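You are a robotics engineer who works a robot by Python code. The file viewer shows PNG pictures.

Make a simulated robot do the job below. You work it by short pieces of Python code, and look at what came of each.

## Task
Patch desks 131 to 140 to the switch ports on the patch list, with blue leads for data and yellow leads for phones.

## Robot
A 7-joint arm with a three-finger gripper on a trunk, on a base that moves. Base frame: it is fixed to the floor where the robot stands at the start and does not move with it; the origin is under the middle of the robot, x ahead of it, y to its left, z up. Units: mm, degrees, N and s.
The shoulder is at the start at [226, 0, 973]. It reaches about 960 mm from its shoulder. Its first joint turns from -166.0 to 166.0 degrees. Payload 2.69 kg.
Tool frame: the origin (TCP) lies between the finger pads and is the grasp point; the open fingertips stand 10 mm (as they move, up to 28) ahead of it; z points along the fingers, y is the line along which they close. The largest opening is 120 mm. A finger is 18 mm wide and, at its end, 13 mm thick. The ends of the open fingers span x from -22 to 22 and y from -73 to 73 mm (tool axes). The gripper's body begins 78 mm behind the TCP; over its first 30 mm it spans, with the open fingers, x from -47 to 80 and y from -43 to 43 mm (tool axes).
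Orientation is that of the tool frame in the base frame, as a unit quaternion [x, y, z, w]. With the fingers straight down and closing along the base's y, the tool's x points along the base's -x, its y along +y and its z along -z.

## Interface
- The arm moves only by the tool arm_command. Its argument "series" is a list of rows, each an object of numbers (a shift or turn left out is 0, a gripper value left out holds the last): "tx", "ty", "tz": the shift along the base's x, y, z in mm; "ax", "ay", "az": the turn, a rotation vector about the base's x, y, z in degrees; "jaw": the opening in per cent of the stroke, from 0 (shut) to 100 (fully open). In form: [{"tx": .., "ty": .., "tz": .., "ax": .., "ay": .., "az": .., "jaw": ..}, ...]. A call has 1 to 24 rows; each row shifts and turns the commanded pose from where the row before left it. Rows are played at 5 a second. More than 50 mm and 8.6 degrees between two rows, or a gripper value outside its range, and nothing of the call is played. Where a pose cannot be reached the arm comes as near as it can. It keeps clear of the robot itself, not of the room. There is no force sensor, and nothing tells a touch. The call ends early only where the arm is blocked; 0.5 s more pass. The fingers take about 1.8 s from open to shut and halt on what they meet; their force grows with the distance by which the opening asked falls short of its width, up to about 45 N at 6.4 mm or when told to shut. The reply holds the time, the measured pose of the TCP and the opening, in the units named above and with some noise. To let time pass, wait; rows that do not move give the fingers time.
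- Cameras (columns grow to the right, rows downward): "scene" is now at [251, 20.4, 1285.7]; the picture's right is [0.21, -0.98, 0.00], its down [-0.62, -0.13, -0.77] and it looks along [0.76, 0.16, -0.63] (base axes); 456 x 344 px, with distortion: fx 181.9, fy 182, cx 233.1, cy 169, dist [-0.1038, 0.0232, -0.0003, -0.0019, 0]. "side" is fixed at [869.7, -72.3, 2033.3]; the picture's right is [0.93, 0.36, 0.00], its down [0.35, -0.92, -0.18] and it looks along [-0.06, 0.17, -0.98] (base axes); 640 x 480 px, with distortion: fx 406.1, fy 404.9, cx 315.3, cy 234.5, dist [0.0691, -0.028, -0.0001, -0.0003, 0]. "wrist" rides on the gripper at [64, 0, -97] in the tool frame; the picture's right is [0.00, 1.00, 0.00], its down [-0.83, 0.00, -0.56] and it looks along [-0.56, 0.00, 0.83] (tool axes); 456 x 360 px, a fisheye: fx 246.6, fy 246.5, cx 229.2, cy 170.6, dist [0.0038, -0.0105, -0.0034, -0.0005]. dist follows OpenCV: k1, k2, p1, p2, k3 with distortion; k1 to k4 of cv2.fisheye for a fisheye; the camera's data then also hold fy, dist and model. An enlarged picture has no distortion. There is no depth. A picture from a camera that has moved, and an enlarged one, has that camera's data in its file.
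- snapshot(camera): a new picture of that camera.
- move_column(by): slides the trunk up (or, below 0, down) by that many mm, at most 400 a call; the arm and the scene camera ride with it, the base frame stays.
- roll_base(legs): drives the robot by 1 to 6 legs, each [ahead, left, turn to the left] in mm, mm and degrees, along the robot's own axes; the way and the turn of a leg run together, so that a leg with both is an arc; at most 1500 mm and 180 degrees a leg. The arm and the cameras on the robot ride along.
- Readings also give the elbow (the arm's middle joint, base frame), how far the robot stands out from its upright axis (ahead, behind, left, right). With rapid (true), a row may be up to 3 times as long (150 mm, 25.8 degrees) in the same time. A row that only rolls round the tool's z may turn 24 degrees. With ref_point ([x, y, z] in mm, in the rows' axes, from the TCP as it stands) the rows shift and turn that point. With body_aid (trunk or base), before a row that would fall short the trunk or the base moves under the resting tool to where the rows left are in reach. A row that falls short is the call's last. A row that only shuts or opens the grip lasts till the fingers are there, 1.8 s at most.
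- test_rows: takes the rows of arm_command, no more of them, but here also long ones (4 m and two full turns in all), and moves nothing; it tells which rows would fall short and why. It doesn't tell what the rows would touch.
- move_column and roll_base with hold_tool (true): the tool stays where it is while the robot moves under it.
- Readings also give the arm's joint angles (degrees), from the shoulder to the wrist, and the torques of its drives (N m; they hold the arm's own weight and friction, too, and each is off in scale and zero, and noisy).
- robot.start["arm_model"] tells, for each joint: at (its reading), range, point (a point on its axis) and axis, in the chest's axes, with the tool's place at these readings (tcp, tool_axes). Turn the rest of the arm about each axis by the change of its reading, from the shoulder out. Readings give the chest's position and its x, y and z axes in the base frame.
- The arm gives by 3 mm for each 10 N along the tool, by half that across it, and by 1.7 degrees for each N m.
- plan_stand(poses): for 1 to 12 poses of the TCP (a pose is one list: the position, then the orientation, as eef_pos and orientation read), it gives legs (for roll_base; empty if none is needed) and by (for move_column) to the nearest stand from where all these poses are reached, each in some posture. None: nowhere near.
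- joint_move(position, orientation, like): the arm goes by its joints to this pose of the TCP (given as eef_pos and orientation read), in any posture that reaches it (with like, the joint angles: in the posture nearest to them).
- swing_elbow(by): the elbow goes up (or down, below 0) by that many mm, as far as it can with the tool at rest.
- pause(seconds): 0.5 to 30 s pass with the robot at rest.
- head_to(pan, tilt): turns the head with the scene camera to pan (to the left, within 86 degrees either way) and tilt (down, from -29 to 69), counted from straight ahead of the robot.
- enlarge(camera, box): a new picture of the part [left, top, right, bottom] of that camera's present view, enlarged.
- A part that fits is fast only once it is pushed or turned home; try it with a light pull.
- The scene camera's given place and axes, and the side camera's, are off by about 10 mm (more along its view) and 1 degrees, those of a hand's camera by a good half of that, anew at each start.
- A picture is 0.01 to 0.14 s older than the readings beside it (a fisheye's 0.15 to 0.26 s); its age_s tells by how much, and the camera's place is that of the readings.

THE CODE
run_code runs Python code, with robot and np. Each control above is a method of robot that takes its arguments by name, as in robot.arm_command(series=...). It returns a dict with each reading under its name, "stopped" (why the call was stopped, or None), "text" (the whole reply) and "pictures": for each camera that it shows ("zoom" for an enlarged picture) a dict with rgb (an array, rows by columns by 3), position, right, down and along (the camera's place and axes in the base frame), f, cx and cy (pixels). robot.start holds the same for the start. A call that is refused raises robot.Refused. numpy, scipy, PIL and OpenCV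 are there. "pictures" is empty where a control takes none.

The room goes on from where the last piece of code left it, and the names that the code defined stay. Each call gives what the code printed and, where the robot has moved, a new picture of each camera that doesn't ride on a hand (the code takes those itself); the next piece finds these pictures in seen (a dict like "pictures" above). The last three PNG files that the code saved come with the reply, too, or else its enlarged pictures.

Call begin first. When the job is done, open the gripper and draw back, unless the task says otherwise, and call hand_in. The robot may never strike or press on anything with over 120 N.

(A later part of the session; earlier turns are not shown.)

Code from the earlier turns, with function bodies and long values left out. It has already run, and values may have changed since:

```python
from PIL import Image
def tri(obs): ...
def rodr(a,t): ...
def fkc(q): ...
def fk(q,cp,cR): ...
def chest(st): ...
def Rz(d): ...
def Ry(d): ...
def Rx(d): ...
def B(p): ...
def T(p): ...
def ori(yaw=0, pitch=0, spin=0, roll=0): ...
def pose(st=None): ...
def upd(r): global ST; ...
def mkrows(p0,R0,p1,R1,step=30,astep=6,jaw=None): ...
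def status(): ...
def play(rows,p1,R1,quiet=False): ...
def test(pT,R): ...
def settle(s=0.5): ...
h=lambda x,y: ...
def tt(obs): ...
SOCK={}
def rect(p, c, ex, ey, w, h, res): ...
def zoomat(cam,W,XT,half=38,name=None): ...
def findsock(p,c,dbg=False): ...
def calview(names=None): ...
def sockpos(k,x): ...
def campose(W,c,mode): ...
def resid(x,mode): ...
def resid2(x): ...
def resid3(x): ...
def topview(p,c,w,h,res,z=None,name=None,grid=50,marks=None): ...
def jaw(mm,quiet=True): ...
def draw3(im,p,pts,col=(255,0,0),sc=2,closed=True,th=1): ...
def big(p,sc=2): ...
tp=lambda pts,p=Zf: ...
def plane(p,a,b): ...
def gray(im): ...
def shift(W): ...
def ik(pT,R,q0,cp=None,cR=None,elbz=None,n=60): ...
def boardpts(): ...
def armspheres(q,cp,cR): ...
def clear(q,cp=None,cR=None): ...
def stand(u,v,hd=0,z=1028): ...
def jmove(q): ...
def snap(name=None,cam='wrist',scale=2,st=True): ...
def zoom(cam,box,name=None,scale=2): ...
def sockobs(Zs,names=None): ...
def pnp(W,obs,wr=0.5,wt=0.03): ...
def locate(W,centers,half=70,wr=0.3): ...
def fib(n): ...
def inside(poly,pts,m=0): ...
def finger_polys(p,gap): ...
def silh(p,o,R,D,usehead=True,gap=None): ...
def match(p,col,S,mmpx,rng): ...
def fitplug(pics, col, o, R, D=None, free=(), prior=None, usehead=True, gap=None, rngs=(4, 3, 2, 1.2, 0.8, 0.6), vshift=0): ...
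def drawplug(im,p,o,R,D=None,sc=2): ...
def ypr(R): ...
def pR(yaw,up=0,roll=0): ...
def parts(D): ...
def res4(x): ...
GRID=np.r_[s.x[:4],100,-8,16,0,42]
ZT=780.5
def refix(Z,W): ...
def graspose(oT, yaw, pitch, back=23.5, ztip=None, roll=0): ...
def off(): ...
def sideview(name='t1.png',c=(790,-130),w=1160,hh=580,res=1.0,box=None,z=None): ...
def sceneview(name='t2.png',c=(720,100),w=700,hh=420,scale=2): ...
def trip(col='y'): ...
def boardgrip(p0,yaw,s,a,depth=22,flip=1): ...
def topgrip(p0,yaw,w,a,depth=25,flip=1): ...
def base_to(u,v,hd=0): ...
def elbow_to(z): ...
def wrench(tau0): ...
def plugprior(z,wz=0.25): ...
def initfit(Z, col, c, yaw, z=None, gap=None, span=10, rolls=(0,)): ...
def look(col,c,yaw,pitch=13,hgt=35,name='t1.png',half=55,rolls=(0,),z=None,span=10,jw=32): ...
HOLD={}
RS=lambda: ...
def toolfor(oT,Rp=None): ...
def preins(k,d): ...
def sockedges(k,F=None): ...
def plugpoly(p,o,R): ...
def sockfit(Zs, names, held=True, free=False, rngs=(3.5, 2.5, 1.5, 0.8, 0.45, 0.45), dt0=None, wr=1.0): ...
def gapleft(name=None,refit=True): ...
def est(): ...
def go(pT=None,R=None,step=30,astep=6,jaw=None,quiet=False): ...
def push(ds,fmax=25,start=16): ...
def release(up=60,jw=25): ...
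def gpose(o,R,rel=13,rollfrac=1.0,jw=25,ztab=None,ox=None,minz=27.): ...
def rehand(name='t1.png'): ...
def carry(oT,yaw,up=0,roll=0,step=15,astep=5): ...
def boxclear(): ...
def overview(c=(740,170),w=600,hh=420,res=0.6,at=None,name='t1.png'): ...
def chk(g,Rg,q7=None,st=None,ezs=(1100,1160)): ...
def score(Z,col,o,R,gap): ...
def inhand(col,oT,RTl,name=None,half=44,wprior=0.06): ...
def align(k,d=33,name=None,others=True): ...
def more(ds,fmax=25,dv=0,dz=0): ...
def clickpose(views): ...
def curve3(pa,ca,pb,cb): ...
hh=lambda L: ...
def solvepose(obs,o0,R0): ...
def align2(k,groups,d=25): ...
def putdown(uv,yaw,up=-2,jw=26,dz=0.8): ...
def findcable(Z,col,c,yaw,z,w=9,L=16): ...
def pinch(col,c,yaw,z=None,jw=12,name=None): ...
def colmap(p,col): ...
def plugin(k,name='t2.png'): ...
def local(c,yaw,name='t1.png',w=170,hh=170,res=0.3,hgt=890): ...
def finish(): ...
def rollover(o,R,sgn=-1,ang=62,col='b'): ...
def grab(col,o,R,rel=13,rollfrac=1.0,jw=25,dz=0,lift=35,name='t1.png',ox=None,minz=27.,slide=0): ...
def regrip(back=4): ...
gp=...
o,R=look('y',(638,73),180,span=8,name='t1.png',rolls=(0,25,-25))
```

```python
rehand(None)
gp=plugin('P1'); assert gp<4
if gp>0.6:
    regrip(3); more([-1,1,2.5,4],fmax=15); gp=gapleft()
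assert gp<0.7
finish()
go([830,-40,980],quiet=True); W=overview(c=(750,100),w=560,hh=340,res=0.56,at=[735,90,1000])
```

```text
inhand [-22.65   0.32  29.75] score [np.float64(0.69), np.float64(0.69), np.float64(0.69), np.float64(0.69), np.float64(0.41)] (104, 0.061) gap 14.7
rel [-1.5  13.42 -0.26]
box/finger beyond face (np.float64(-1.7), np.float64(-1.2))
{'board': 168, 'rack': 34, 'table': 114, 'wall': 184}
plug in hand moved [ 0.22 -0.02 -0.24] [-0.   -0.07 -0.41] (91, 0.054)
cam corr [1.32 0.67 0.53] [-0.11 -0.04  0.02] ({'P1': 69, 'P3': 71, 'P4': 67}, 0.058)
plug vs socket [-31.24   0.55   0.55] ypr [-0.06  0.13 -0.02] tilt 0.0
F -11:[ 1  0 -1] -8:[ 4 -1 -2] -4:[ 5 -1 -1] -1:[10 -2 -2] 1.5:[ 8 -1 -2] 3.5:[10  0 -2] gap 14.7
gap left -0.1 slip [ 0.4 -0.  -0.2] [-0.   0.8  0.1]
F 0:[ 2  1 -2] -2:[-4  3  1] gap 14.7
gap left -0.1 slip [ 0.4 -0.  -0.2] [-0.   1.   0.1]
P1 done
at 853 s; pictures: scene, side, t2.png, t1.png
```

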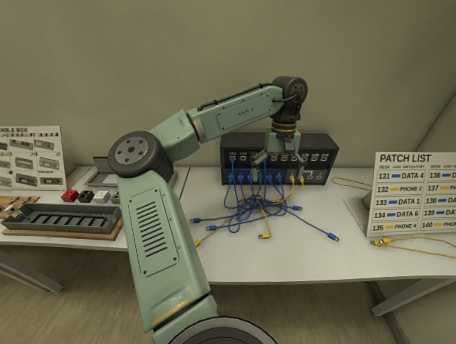

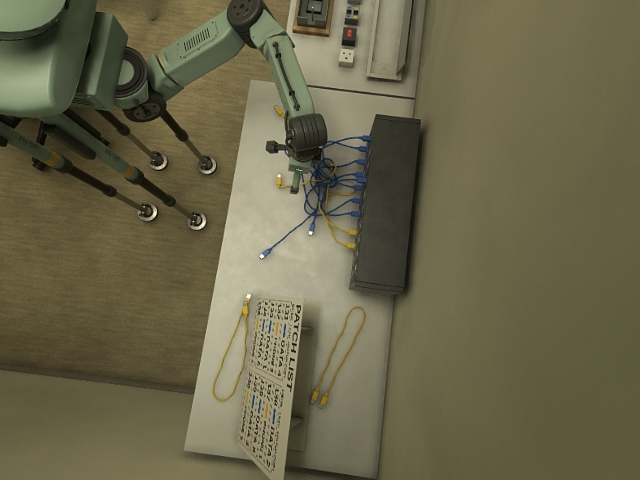

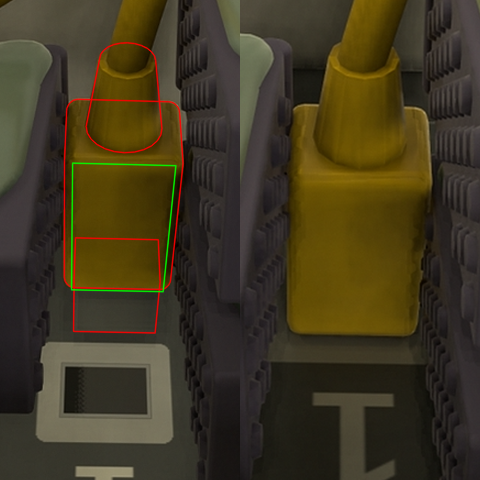

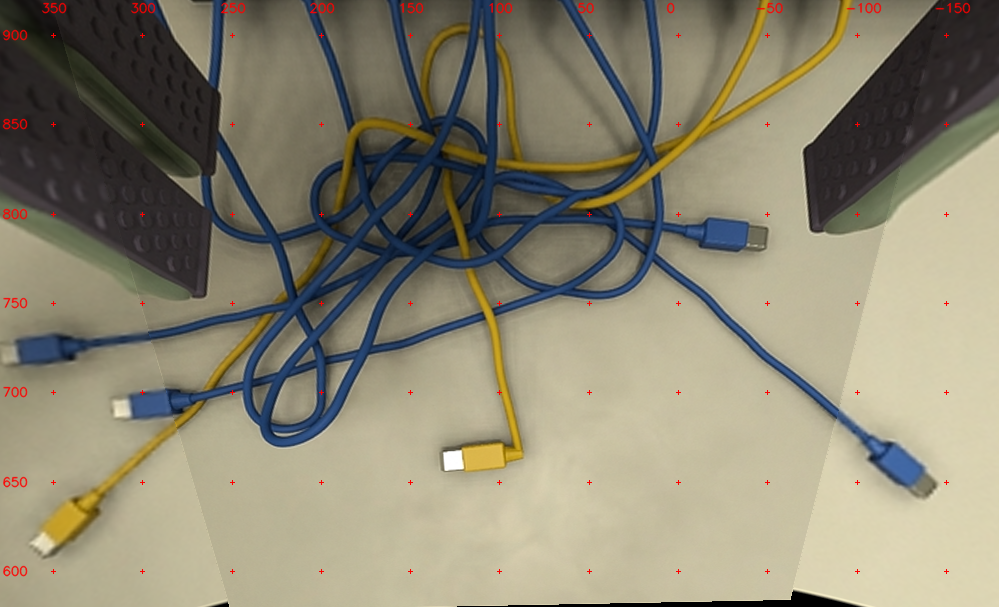

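```python
go([730,300,950],ori(50,5),jaw=27,quiet=True)
o,R=look('b',(723,355),98,pitch=7,span=12,name='t1.png',rolls=(0,30,-30)); Image.open('t1.png').resize((350,350)).save('t1.png')
assert abs(ypr(R)[2])<25
grab('b',o,R,rel=8,rollfrac=1 if abs(ypr(R)[2])>6 else 0,lift=45,name='t2.png',minz=25)
carry([745,320,900],70,step=10); carry([780,240,960],30,step=10); carry([830,170,970],5,step=10); carry([850,145,955],0,step=10); status(); Z=sceneview('t3.png',(730,130),580,360,1.6)
```

```text
t 858 T [725.5  340.84 847.8 ] err [0.45 0.44 1.53] [-0.29  0.43 -0.02] gap 32.0 q [ -69  106   92  114 -100  -87 -142] elb [ 449.  535. 1124.]
plug [725.81 367.87 784.02] [97.8  -3.75  0.13] (122, 0.041)
low -2.5 grip [-24.06   0.6   26.3 ]
down force [-0.2 -0.4 -4.5] gap 14.9
inhand [-24.42   0.74  26.25] score [np.float64(0.79), np.float64(0.78), np.float64(0.76), np.float64(0.71), np.float64(0.65)] (111, 0.057) gap 14.9
rel [ 0.09  6.48 -0.3 ]
t 872 T [823.15 143.63 978.2 ] err [ 0.97 -0.84  0.24] [ 0.3  -0.28 -0.08] gap 14.8 q [ -40  107   78   95 -102  -97  -56] elb [ 574.  420. 1133.]
at 872 s; pictures: scene, side, t1.png, t2.png, t3.png
```

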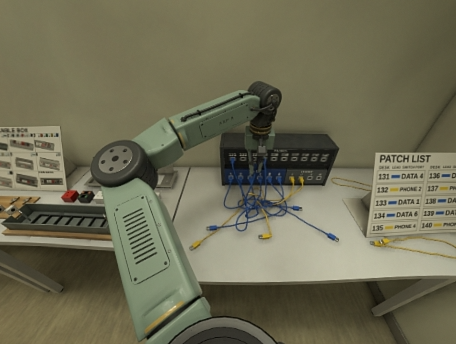

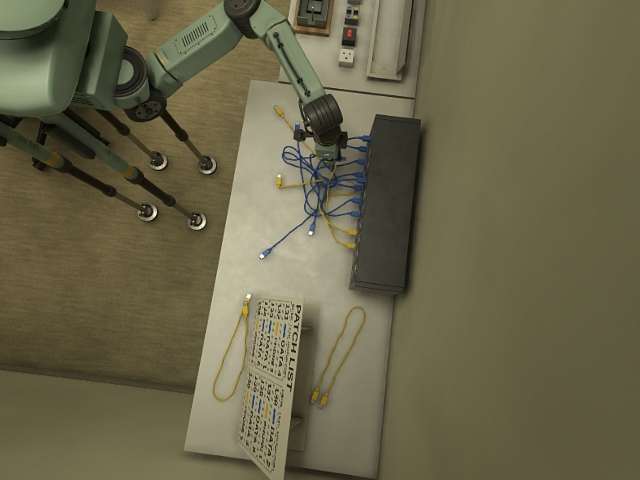

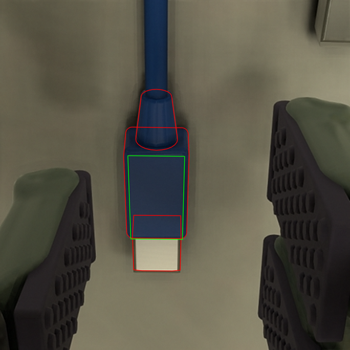

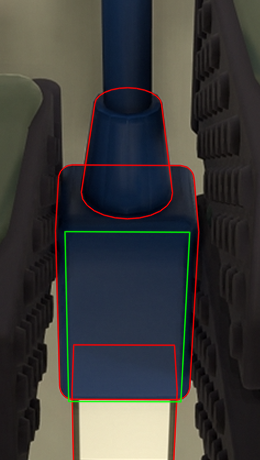

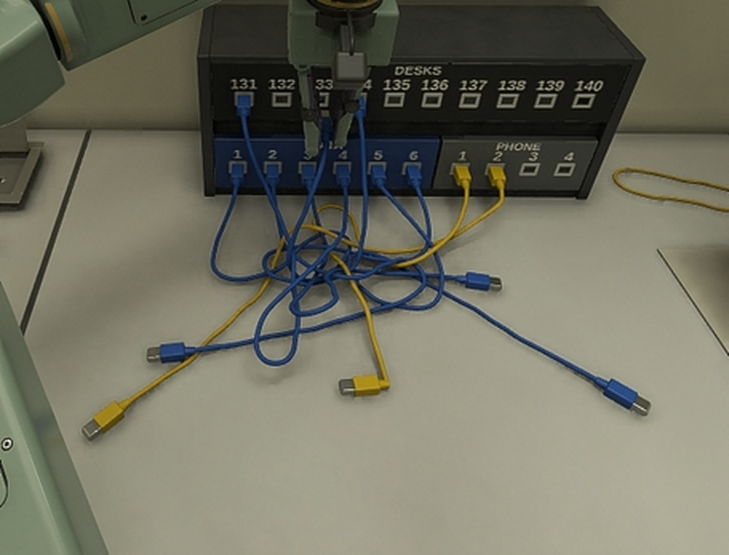

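```python
def seat(k):
    rehand(None); gp=plugin(k); assert gp<4.5
    if gp>0.7:
        if boxclear()[1]>-0.5: regrip(3); more([-1,1,2.5,4],fmax=15)
        else: more([5,6.5],fmax=18)
        gp=gapleft()
    assert gp<0.8
    finish()
seat('133')
go([780,220,1010],ori(-60,5),quiet=True); go([660,310,950],ori(-150,5),jaw=27,quiet=True); go([650,320,900],ori(-215,7))
o,R=look('y',(628,340),-223,pitch=7,span=12,name='t1.png',rolls=(0,30,-30)); Image.open('t1.png').resize((350,350)).save('t1.png')
```

```text
inhand [-25.28   0.7   27.03] score [np.float64(0.64), np.float64(0.64), np.float64(0.63), np.float64(0.62), np.float64(0.54)] (110, 0.071) gap 14.8
rel [ 0.04  3.95 -0.63]
box/finger beyond face (np.float64(14.2), np.float64(-3.2))
{'board': 351, 'rack': 38, 'table': 219, 'wall': 168}
plug in hand moved [ 0.18  0.03 -0.23] [-0.17 -0.1   1.13] (109, 0.073)
cam corr [ 1.22 -0.37  0.28] [0.   0.21 0.11] ({'133': 61, '135': 72, '136': 72}, 0.051)
plug vs socket [-31.82  -0.44   0.56] ypr [-0.02 -0.02  1.15] tilt 0.0
F -11:[ 1  0 -1] -8:[3 1 0] -4:[6 1 0] -1:[10  0  0] 1.5:[8 0 1] 3.5:[10  1  1] gap 14.8
gap left -0.2 slip [-0.  -0.   0.1] [-0.   0.9  0.6]
F 0:[0 3 0] -2:[-3  2  0] gap 14.8
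gap left 0.0 slip [-0.1 -0.   0. ] [-0.1 -0.1  0.5]
133 done
t 899 T [649.36 318.84 901.4 ] err [-0.64 -1.16  1.4 ] [-0.47 -0.03 -0.23] gap 32.3 q [ -75   99   77  124 -107 -102  165] elb [ 418.  557. 1095.]
t 900 T [638.48 329.82 847.1 ] err [-0.3  -0.13  0.83] [-0.27  0.14  0.1 ] gap 32.3 q [-78  95  83 128 -99 -99 172] elb [ 404.  567. 1061.]
plug [622.61 350.75 784.81] [134.41  -1.53   0.31] (144, 0.042)
at 901 s; pictures: scene, side, t2.png, t1.png
```

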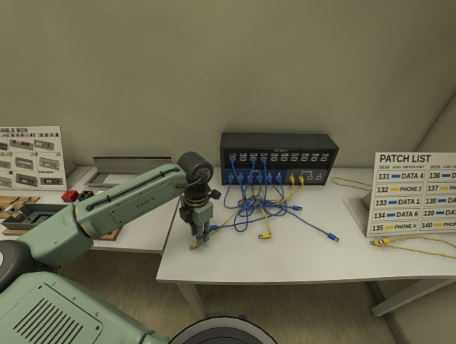

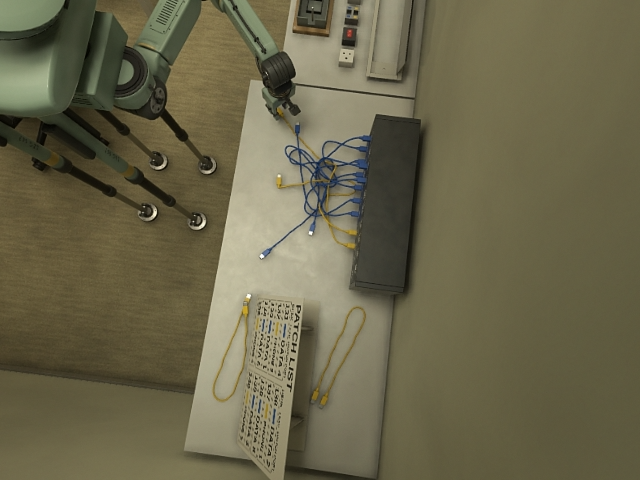

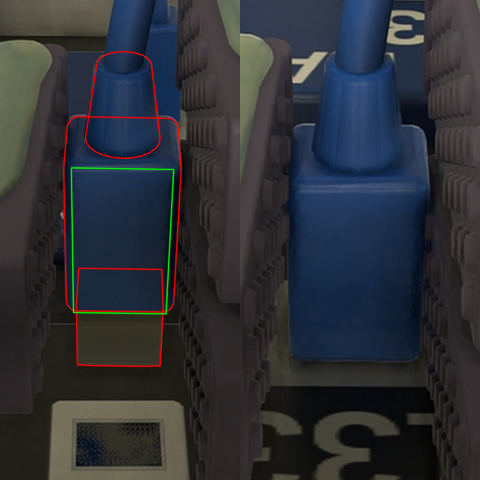

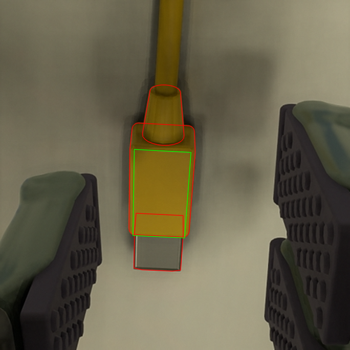

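```python
import inspect
status()
sideview('t1.png')
sceneview('t2.png')
W=snap('t3.png')
print(T(o),ypr(R))
```

```text
t 901 T [638.41 329.94 847.4 ] err [-0.37 -0.01  1.13] [-0.42  0.35  0.12] gap 32.3 q [-78  95  83 128 -99 -99 172] elb [ 404.  567. 1061.]
[622.61 350.75 784.81] [134.41  -1.53   0.31]
at 901 s; pictures: scene, side, t1.png, t2.png, t3.png
```

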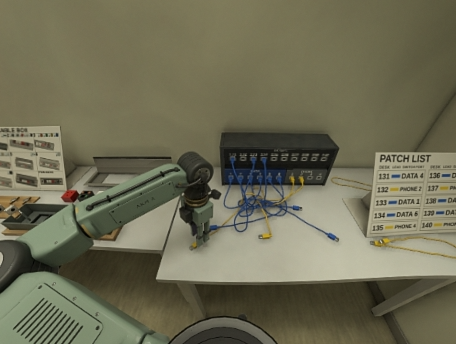

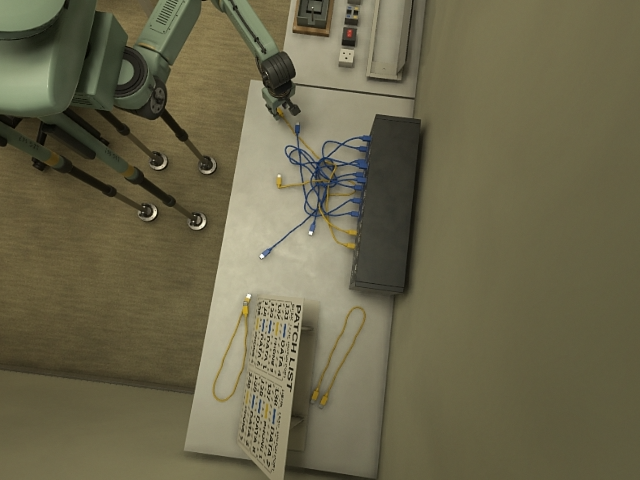

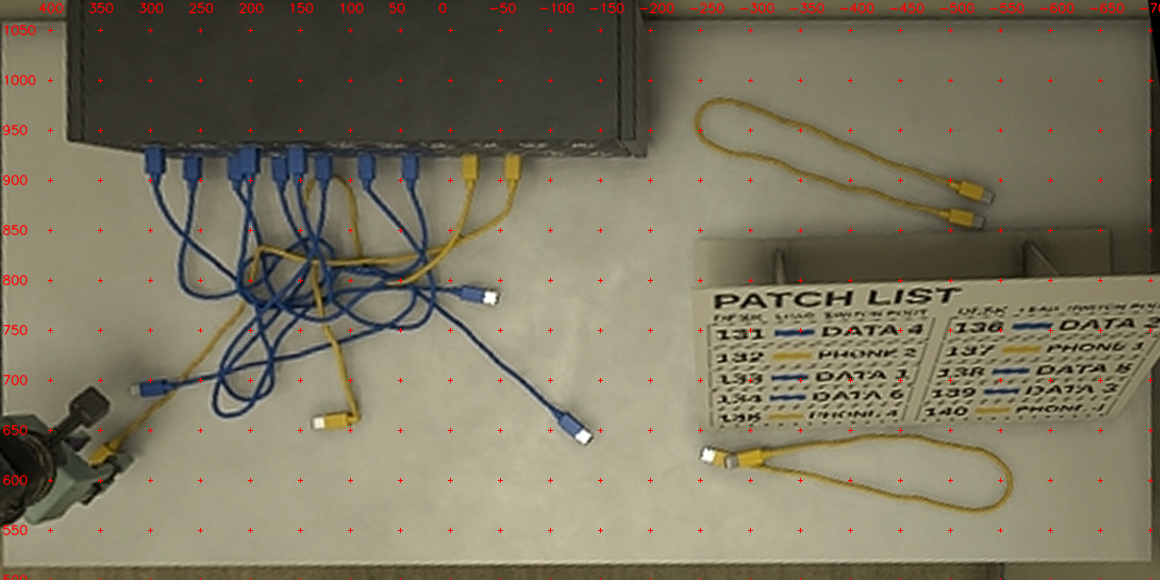

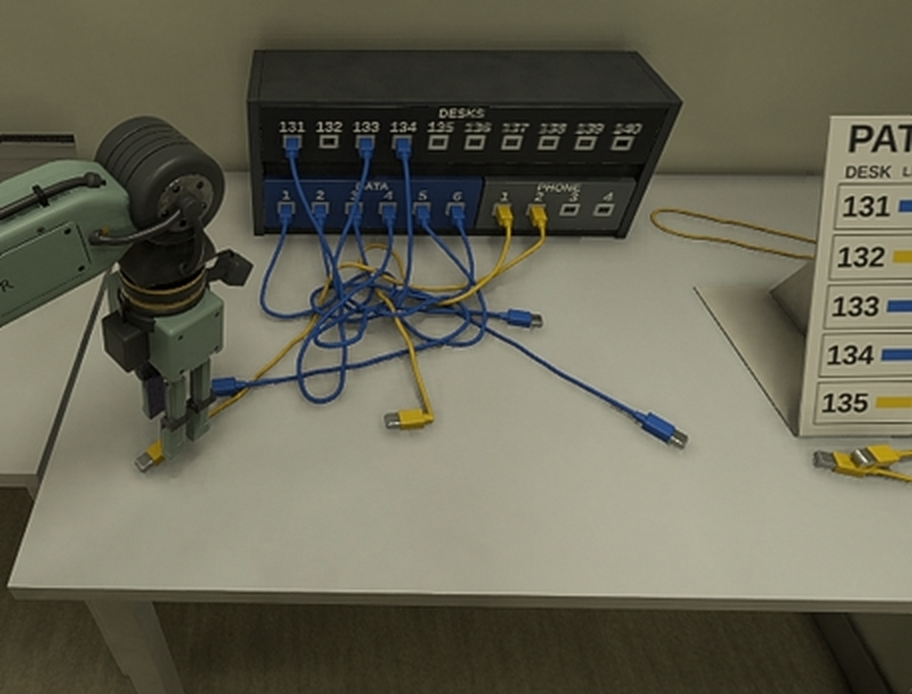

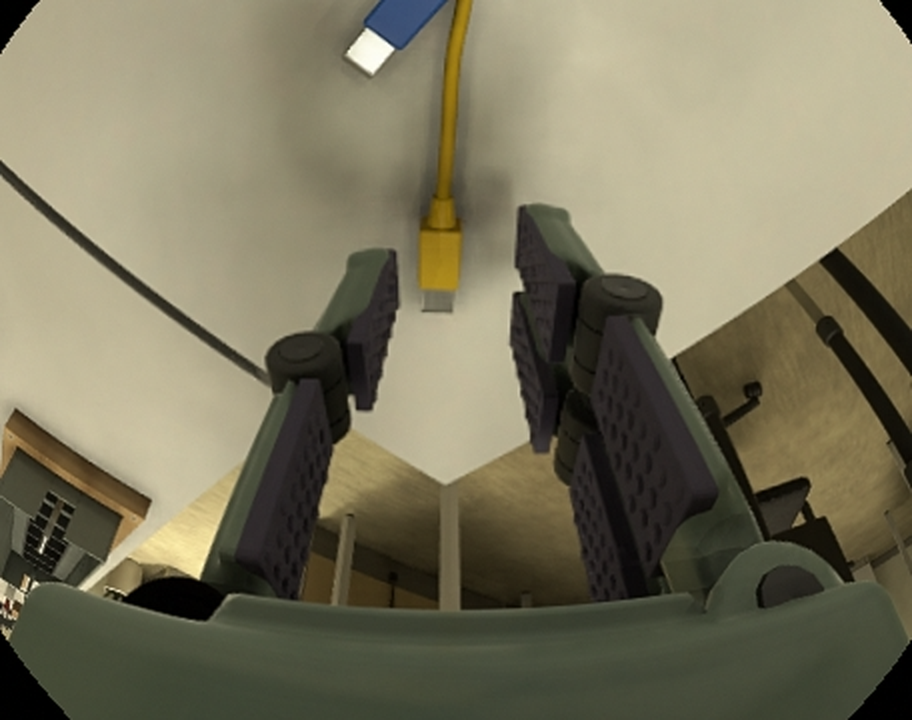

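```python
g,Rg,ot=gpose(o,R,8,1.0,25,None,None,25.)
print(g,ot)
for st in [(70,221),(60,260),(45,300),(70,300),(45,340)]:
    chk(g,Rg,170,st)
HOLD.update(col='y',o=ot,R=Rg.T@R)
g2,R2=preins('132' if '132' in SOCK else 132,0)
for st in [(70,221),(45,300),(70,300)]:
    chk(g2,R2,-40,st)
print(SOCK.keys())
```

```text
[641.89 332.12 810.55] [-23.73   0.6   28.6 ]
(70, 221) 1100 [-78 100  94 128 -96 -87 176] err 0.0 margin -4 {'board': 501, 'rack': 200, 'table': 64, 'wall': 350}
(70, 221) 1160 [ -77  111   99  128 -102  -77  178] err 0.0 margin -6 {'board': 501, 'rack': 200, 'table': 64, 'wall': 350}
(60, 260) 1100 [-72 100  94 128 -97 -87 171] err 0.0 margin 1 {'board': 501, 'rack': 200, 'table': 64, 'wall': 350}
(60, 260) 1160 [ -71  111   99  128 -103  -77  172] err 0.0 margin -0 {'board': 501, 'rack': 200, 'table': 64, 'wall': 350}
(45, 300) 1100 [-65 100  94 126 -98 -87 166] err 0.0 margin 6 {'board': 501, 'rack': 200, 'table': 64, 'wall': 350}
(45, 300) 1160 [ -63  111  100  126 -104  -76  168] err 0.0 margin 4 {'board': 501, 'rack': 200, 'table': 64, 'wall': 350}
(70, 300) 1100 [-67 100  94 130 -98 -87 163] err 0.0 margin 9 {'board': 501, 'rack': 200, 'table': 64, 'wall': 350}
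(70, 300) 1160 [ -66  111   99  130 -103  -76  165] err 0.0 margin 7 {'board': 501, 'rack': 200, 'table': 64, 'wall': 350}
(45, 340) 1100 [-59 100  94 126 -99 -87 160] err 0.0 margin 12 {'board': 501, 'rack': 200, 'table': 64, 'wall': 350}
(45, 340) 1160 [ -57  111  100  126 -104  -76  162] err 0.0 margin 10 {'board': 501, 'rack': 200, 'table': 64, 'wall': 350}
(70, 221) 1100 [-37  99  78  81 -91 -97 -45] err 0.0 margin 18 {'board': 398, 'rack': 8, 'table': 205, 'wall': 140}
(70, 221) 1160 [ -39  110   91   81 -104  -86  -43] err 0.0 margin 14 {'board': 398, 'rack': 8, 'table': 205, 'wall': 140}
(45, 300) 1100 [-25  99  79  71 -89 -98 -47] err 0.0 margin 17 {'board': 398, 'rack': 8, 'table': 205, 'wall': 140}
(45, 300) 1160 [ -26  110   95   71 -105  -86  -46] err 0.0 margin 14 {'board': 398, 'rack': 8, 'table': 205, 'wall': 140}
(70, 300) 1100 [-28  99  78  78 -90 -98 -51] err 0.0 margin 17 {'board': 398, 'rack': 8, 'table': 205, 'wall': 140}
(70, 300) 1160 [ -29  110   92   78 -104  -87  -50] err 0.0 margin 14 {'board': 398, 'rack': 8, 'table': 205, 'wall': 140}
dict_keys(['131', '132', '133', '134', '135', '136', '137', '138', '139', '140', 'D1', 'D2', 'D3', 'D4', 'D5', 'D6', 'P1', 'P2', 'P3', 'P4'])
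at 901 s; pictures: none, as the robot has not moved
```

```python
go([650,290,900],ori(145,10),quiet=True)
base_to(60,305)
elbow_to(1130)
o,R=look('y',(631,342),134.4,pitch=8)
status()
```

```text
base [ 55.91 307.56] 0.0
t 904 T [636.6  375.66 901.5 ] err [0. 0. 0.] [0. 0. 0.] gap 32.3 q [ -70  101   78  123 -110 -103  159] elb [ 440.  626. 1099.]
t 906 T [642.28 330.26 846.6 ] err [ 0.63 -0.86  0.01] [ 0.04 -0.02 -0.19] gap 32.3 q [ -64  100   85  127 -103  -95  163] elb [ 466.  608. 1088.]
plug [622.2  349.8  783.51] [134.38  -1.33  -0.  ] (145, 0.043)
t 906 T [642.16 330.6  847.1 ] err [ 0.51 -0.52  0.51] [-0.11 -0.07 -0.18] gap 32.3 q [ -64  100   85  127 -103  -95  163] elb [ 469.  613. 1090.]
at 907 s; pictures: scene, side, t1.png
```

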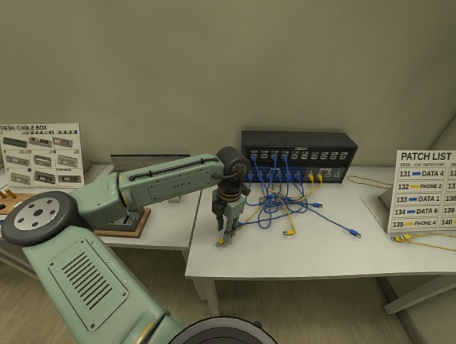

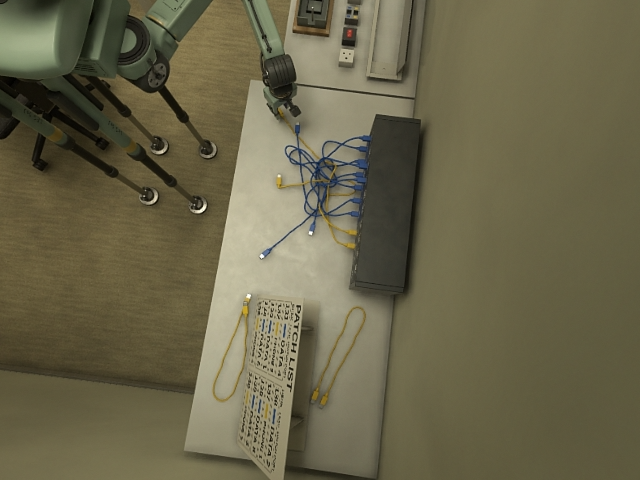

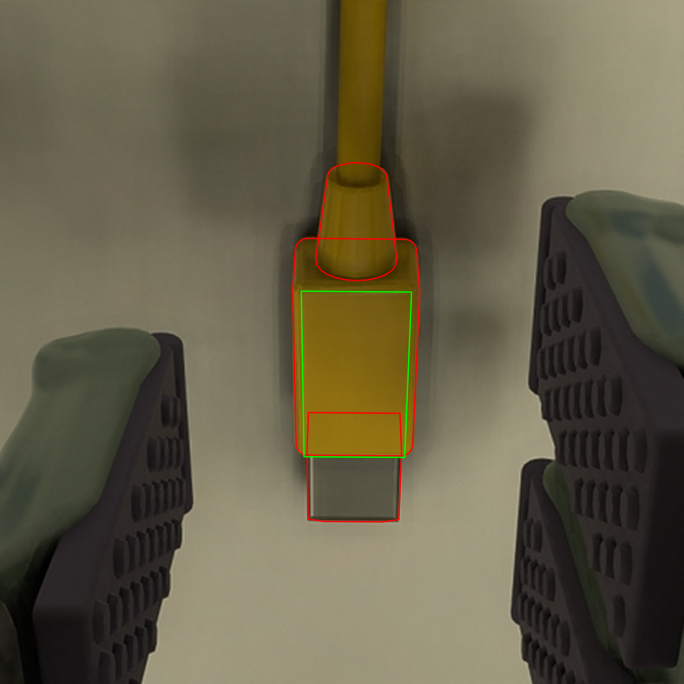

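```python
grab('y',o,R,rel=8,minz=25,lift=25)
status()
sceneview('t2.png',c=(720,200),w=500,hh=420)
```

```text
low -3.1 grip [-23.75   0.6   28.5 ]
down force [-0.1 -0.8 -2.6] gap 14.8
inhand [-23.74   0.56  28.56] score [np.float64(0.83)] (122, 0.052) gap 14.8
rel [-0.62  6.62 -0.12]
t 912 T [640.91 331.4  833.9 ] err [ 0.03 -0.29  0.1 ] [ 0.08 -0.02 -0.17] gap 14.8 q [ -65   98   87  128 -100  -93  163] elb [ 468.  615. 1082.]
at 912 s; pictures: scene, side, t1.png, t2.png
```

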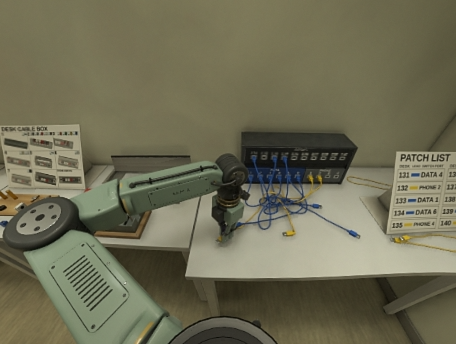

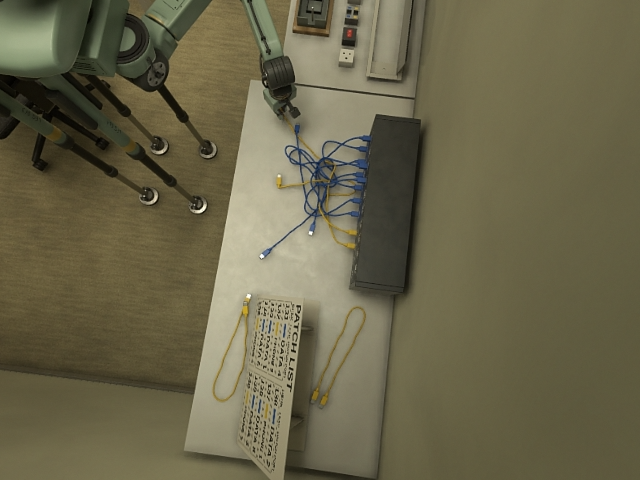

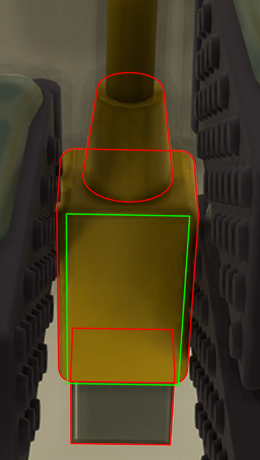

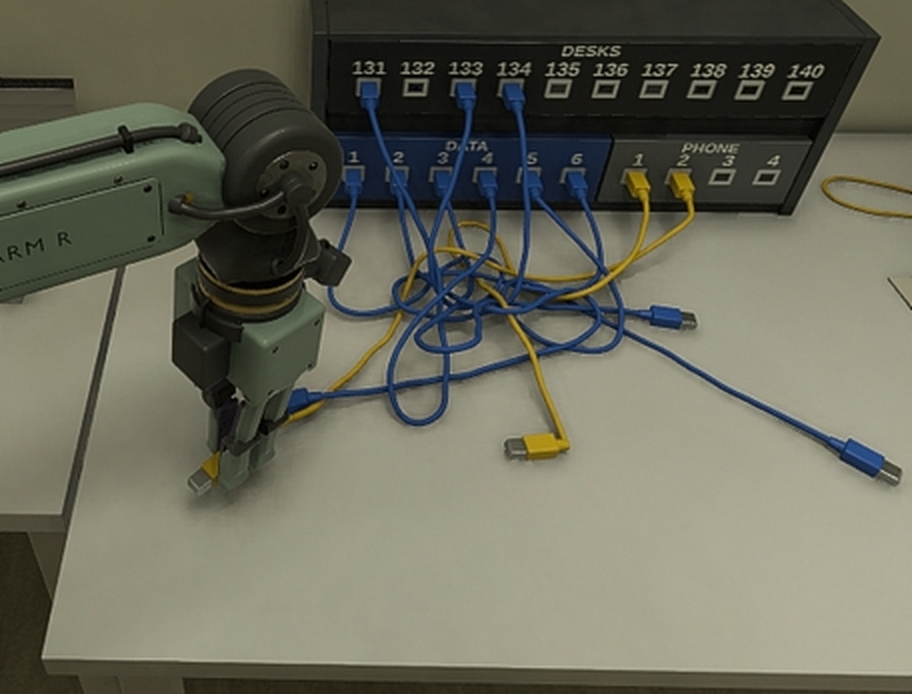

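```python
carry([690,385,803],125+0,step=10)
status()
carry([735,375,812],130,step=10)
carry([735,340,880],175,step=12)
status()
sceneview('t2.png',c=(720,200),w=500,hh=420)
sideview('t1.png',c=(760,150),w=600,hh=440,res=0.7)
```

```text
!! None ['out of reach, approached as far as the arm can: row 5 (row 5: joint 7 at its end (1 is at the shoulder); short by 3.0 mm and 1.0 degrees)']
t 913 T [679.35 351.66 831.3 ] err [0. 0. 0.] [0. 0. 0.] gap 14.8 q [ -63   89   82  121  -94 -104  173] elb [ 475.  613. 1018.]
t 913 T [679.35 351.66 831.3 ] err [0. 0. 0.] [0. 0. 0.] gap 14.8 q [ -63   89   82  121  -94 -104  173] elb [ 475.  613. 1018.]
!! None ['out of reach, approached as far as the arm can: row 2 (row 2: joint 7 at its end (1 is at the shoulder); short by 11.0 mm and 1.0 degrees)']
t 914 T [686.75 353.01 831.4 ] err [0. 0. 0.] [0. 0. 0.] gap 14.8 q [ -62   89   82  119  -94 -104  173] elb [ 478.  610. 1017.]
t 916 T [760.38 337.17 905.2 ] err [-1.45 -1.35 -0.43] [ 0.12  0.16 -0.08] gap 14.8 q [ -54  100   82  100 -106 -101  137] elb [ 521.  572. 1093.]
at 917 s; pictures: scene, side, t2.png, t1.png
```

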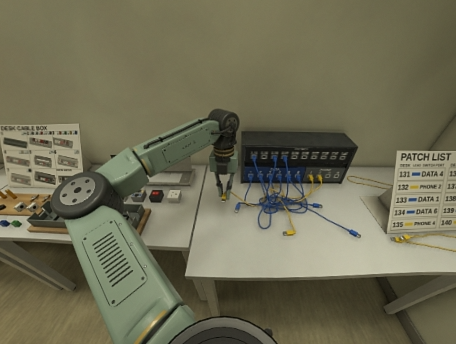

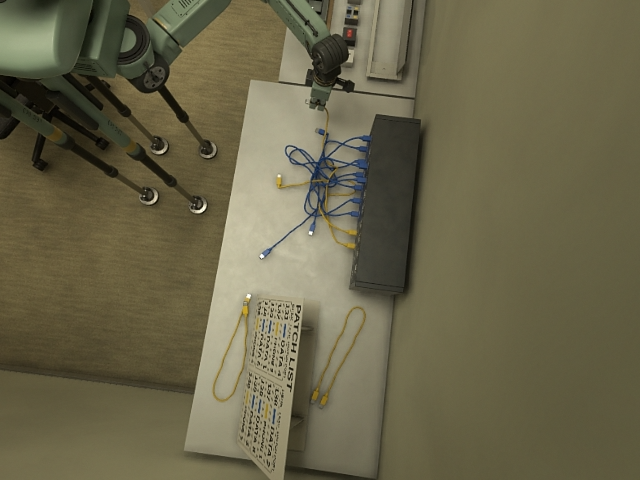

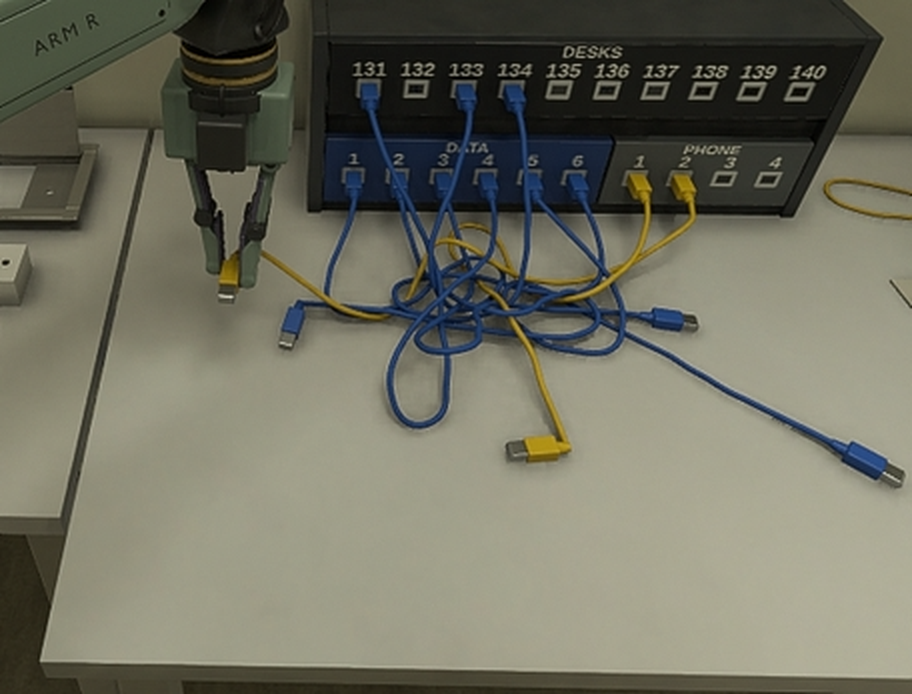

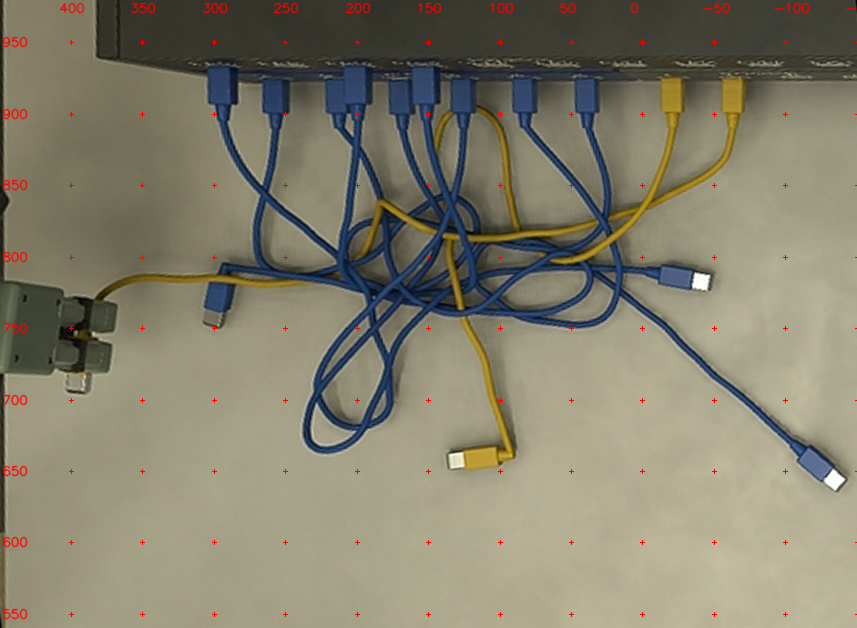

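```python
carry([715,290,920],250,step=14,astep=6)
carry([760,230,950],330,step=14,astep=6)
carry([830,SOCK['132'][1],955],360,step=14,astep=6)
status(); print(SOCK['132'])
sceneview('t2.png',c=(720,200),w=500,hh=420)
rehand('t1.png')
```

```text
t 926 T [804.01 183.35 979.9 ] err [ 0.09 -1.   -1.69] [-0.06 -0.08  0.11] gap 14.8 q [ -36  111   82   94 -106  -93  -61] elb [ 571.  479. 1161.]
[928.63 184.5  927.1 ]
inhand [-23.78   0.4   27.51] score [np.float64(0.8), np.float64(0.68), np.float64(0.68)] (121, 0.05) gap 14.8
rel [-1.09  3.69  0.13]
at 926 s; pictures: scene, side, t2.png, t1.png
```

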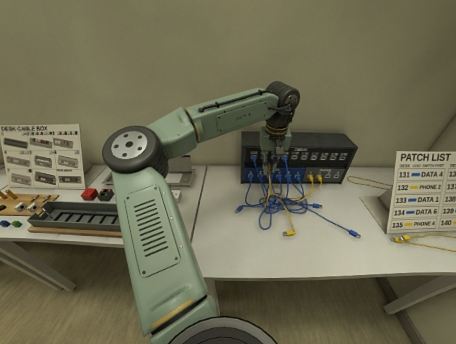

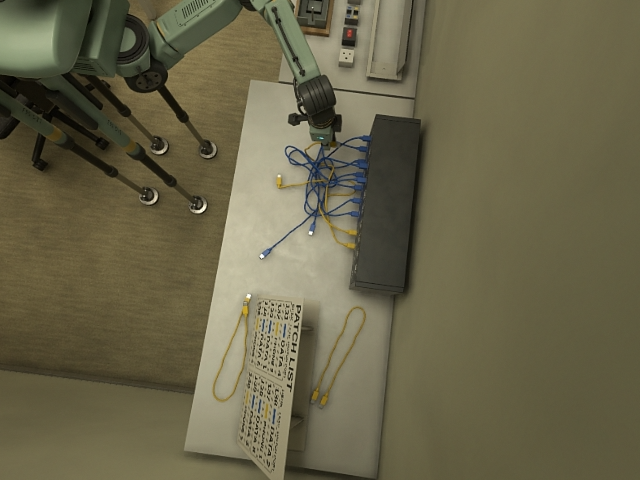

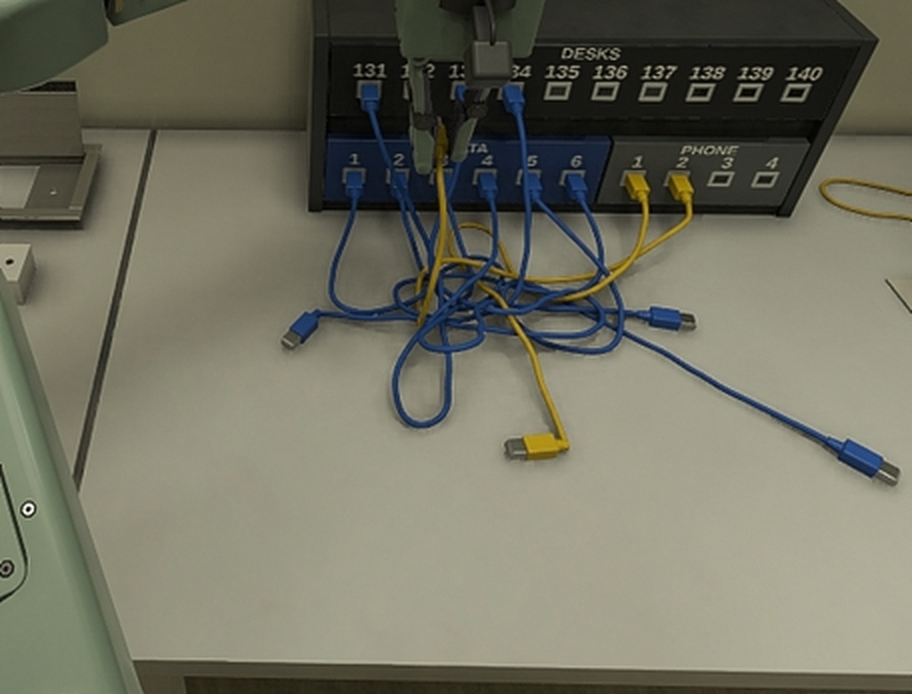

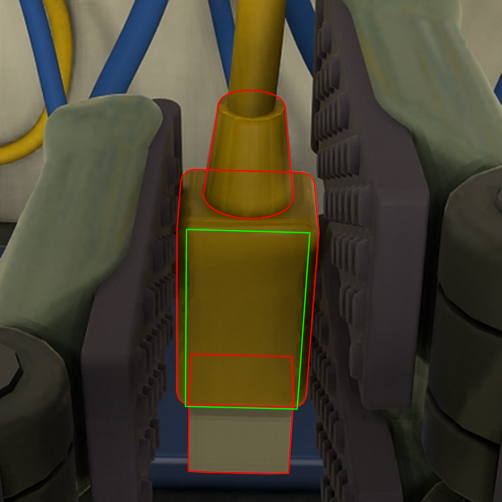

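```python
print(boxclear())
```

```text
(np.float64(16.5), np.float64(-1.9))
at 926 s; pictures: none, as the robot has not moved
```

```python
seat('132')
status()
sceneview('t1.png',c=(720,150),w=560,hh=420)
```

```text
inhand [-23.77   0.4   27.5 ] score [np.float64(0.8), np.float64(0.79), np.float64(0.79), np.float64(0.79), np.float64(0.66)] (119, 0.049) gap 14.8
rel [-1.05  3.7   0.3 ]
box/finger beyond face (np.float64(16.5), np.float64(-1.9))
{'board': 393, 'rack': 38, 'table': 219, 'wall': 168}
plug in hand moved [ 0.18 -0.02 -0.27] [-0.12  0.45 -0.37] (125, 0.055)
cam corr [-0.55  0.55  1.17] [-0.05  0.11  0.17] ({'132': 59, '135': 65}, 0.065)
plug vs socket [-33.39  -0.08   0.7 ] ypr [ 0.    0.42 -0.3 ] tilt 0.0
F -11:[ 2  1 -1] -8:[3 2 0] -4:[8 1 0] -1:[11  1  1] 1.5:[ 9  1 -1] 3.5:[13  1 -1] gap 14.8
gap left 0.2 slip [ 0.3 -0.1  0.3] [-0.4  2.7  0. ]
F 0:[ 3  2 -1] -2:[-3  3 -2] gap 14.8
gap left 0.4 slip [ 0.4 -0.1  0.2] [-0.3  3.   0.1]
132 done
t 944 T [ 879.01  184.76 1012.9 ] err [ 0.14  0.67 -1.43] [ 0.19 -0.32 -0.16] gap 25.5 q [ -24  111   84   69 -105 -100  -48] elb [ 604.  414. 1158.]
at 944 s; pictures: scene, side, t2.png, t1.png
```

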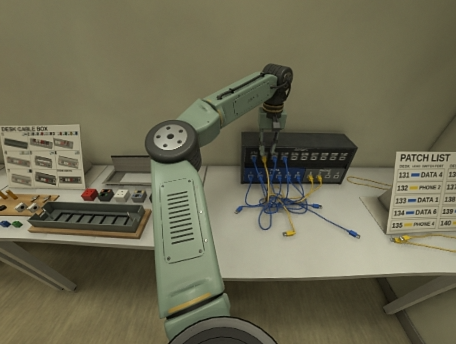

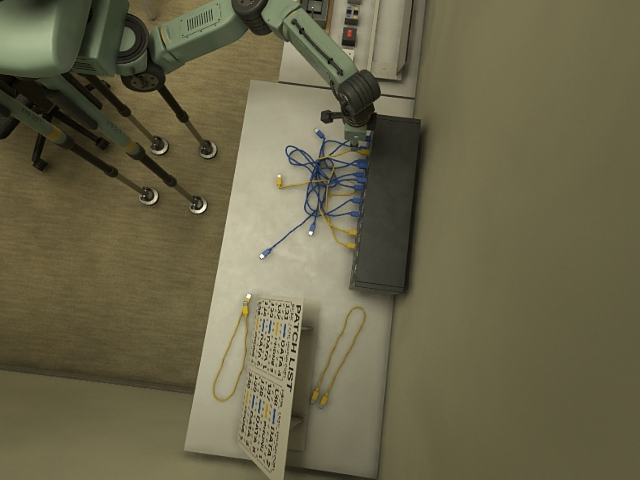

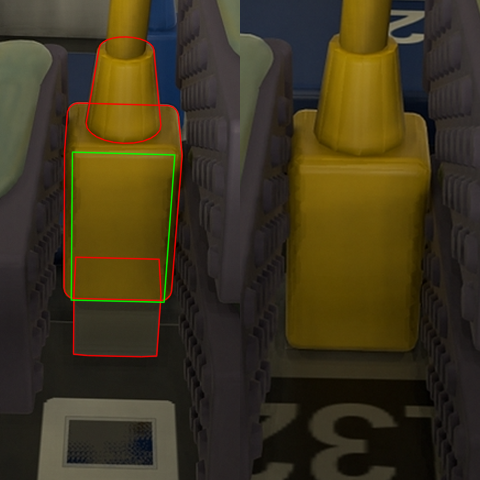

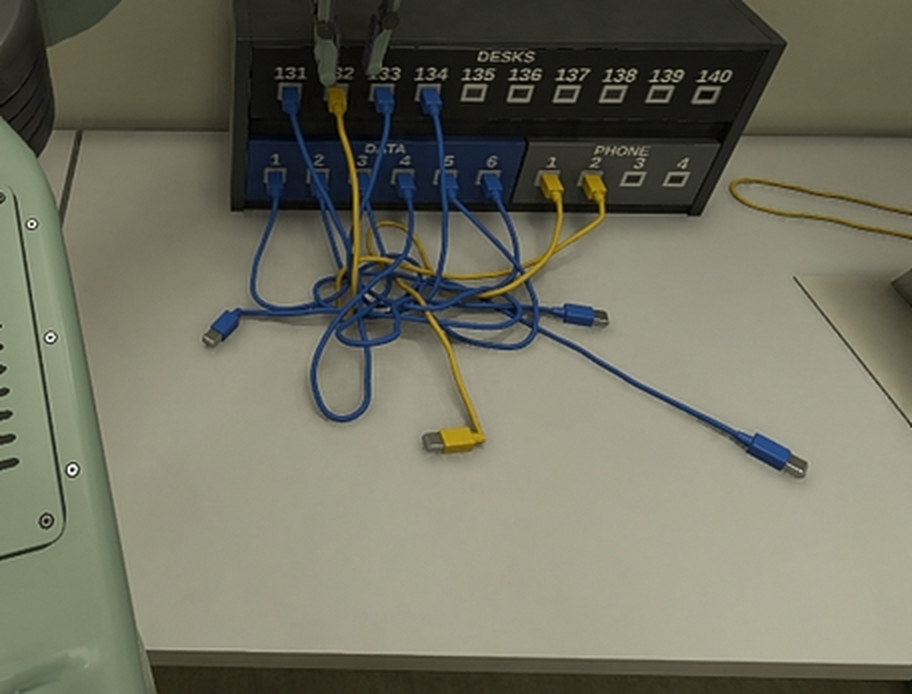

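```python
go([800,150,1020],quiet=True)
overview(c=(760,130),w=460,hh=320,res=0.42,at=[790,130,1020],name='t1.png')
```

```text
at 947 s; pictures: scene, side, t1.png
```

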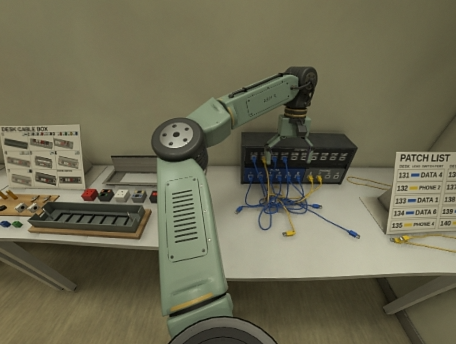

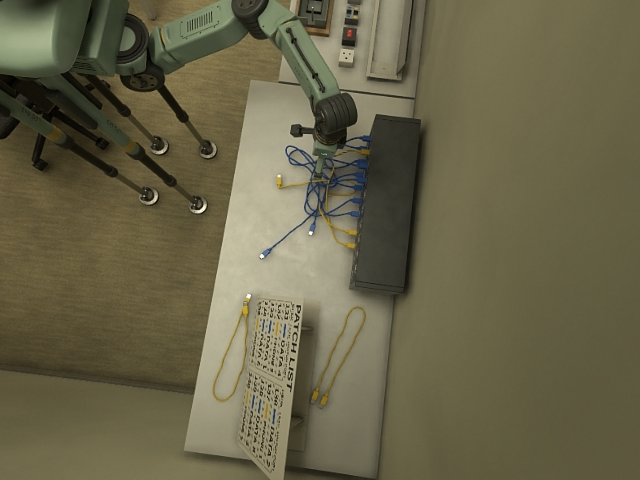

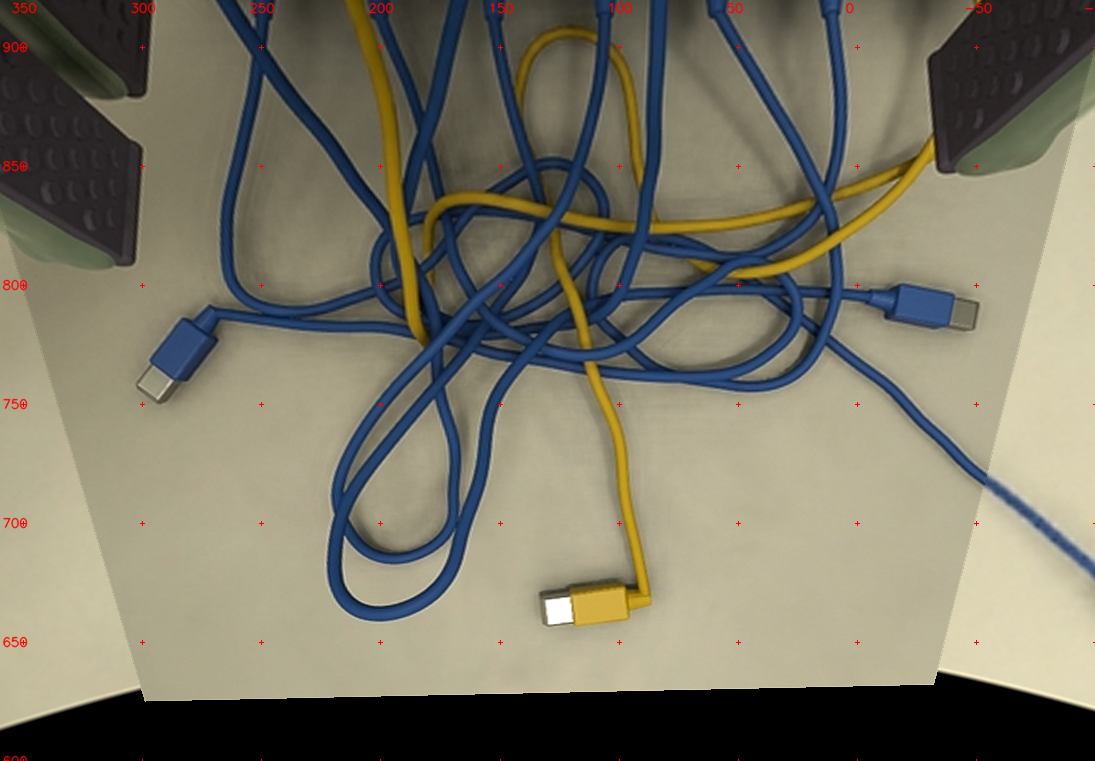

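```python
for c,yaw,q7 in [((666,108),93,-160),((773,283),145,160)]:
    g,Rg=graspose(np.r_[c,ZT+6]+Rz(yaw)@[11.8,0,0],yaw,8)
    for st in [(56,307),(45,200),(45,100),(0,100),(45,0)]:
        chk(g,Rg,q7,st,ezs=(1130,))
```

```text
(56, 307) 1130 [ -22  106  100  113 -101  -83 -180] err 0.0 margin -8 {'board': 239, 'rack': 212, 'table': 65, 'wall': 360}
(45, 200) 1130 [ -40  106   98  120  -99  -83 -171] err 0.0 margin 1 {'board': 239, 'rack': 212, 'table': 65, 'wall': 360}
(45, 100) 1130 [ -56  106   97  124  -96  -83 -160] err 0.0 margin 12 {'board': 239, 'rack': 212, 'table': 65, 'wall': 361}
(0, 100) 1130 [ -51  106   99  115  -97  -82 -155] err 0.0 margin 17 {'board': 239, 'rack': 212, 'table': 65, 'wall': 361}
(45, 0) 1130 [ -70  106   97  124  -95  -82 -146] err 0.0 margin 18 {'board': 239, 'rack': 212, 'table': 65, 'wall': 361}
(56, 307) 1130 [ -41  106  104   96 -107  -83  164] err 0.0 margin 8 {'board': 460, 'rack': 45, 'table': 65, 'wall': 195}
(45, 200) 1130 [ -51  106  105   94 -106  -83  176] err 0.0 margin -4 {'board': 460, 'rack': 45, 'table': 65, 'wall': 195}
(45, 100) 1130 [ -58  106  106   89 -106  -83  189] err 0.0 margin -17 {'board': 460, 'rack': 45, 'table': 65, 'wall': 195}
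(0, 100) 1130 [ -50  107  111   77 -110  -82  194] err 0.0 margin -22 {'board': 460, 'rack': 45, 'table': 65, 'wall': 195}
(45, 0) 1130 [ -62  107  110   80 -108  -82  203] err 0.0 margin -31 {'board': 460, 'rack': 45, 'table': 65, 'wall': 195}
at 947 s; pictures: none, as the robot has not moved
```

```python
go([760,230,1060],ori(0,0),jaw=32/1.2,quiet=True)
base_to(25,100)
elbow_to(1140)
go([680,110,950],ori(60,5),quiet=True)
o,R=look('y',(666,108),93,pitch=8)
status()
```

```text
base [ 28.24 102.46] 0.20000000000000107
t 951 T [ 730.79   21.8  1058.1 ] err [0. 0. 0.] [0. 0. 0.] gap 32.0 q [ -42  115   73   92 -116 -105  -57] elb [ 513.  291. 1188.]
t 956 T [666.47  92.25 847.3 ] err [-0.32 -0.55  0.71] [ 0.03  0.02 -0.15] gap 32.0 q [ -55  105   90  120  -99  -90 -157] elb [ 484.  367. 1118.]
plug [663.21 120.14 784.25] [97.3  -3.15  0.29] (126, 0.049)
t 957 T [666.45  92.15 847.1 ] err [-0.35 -0.64  0.51] [ 0.03  0.02 -0.15] gap 32.0 q [ -55  105   90  120  -99  -90 -157] elb [ 484.  367. 1118.]
at 957 s; pictures: scene, side, t1.png
```

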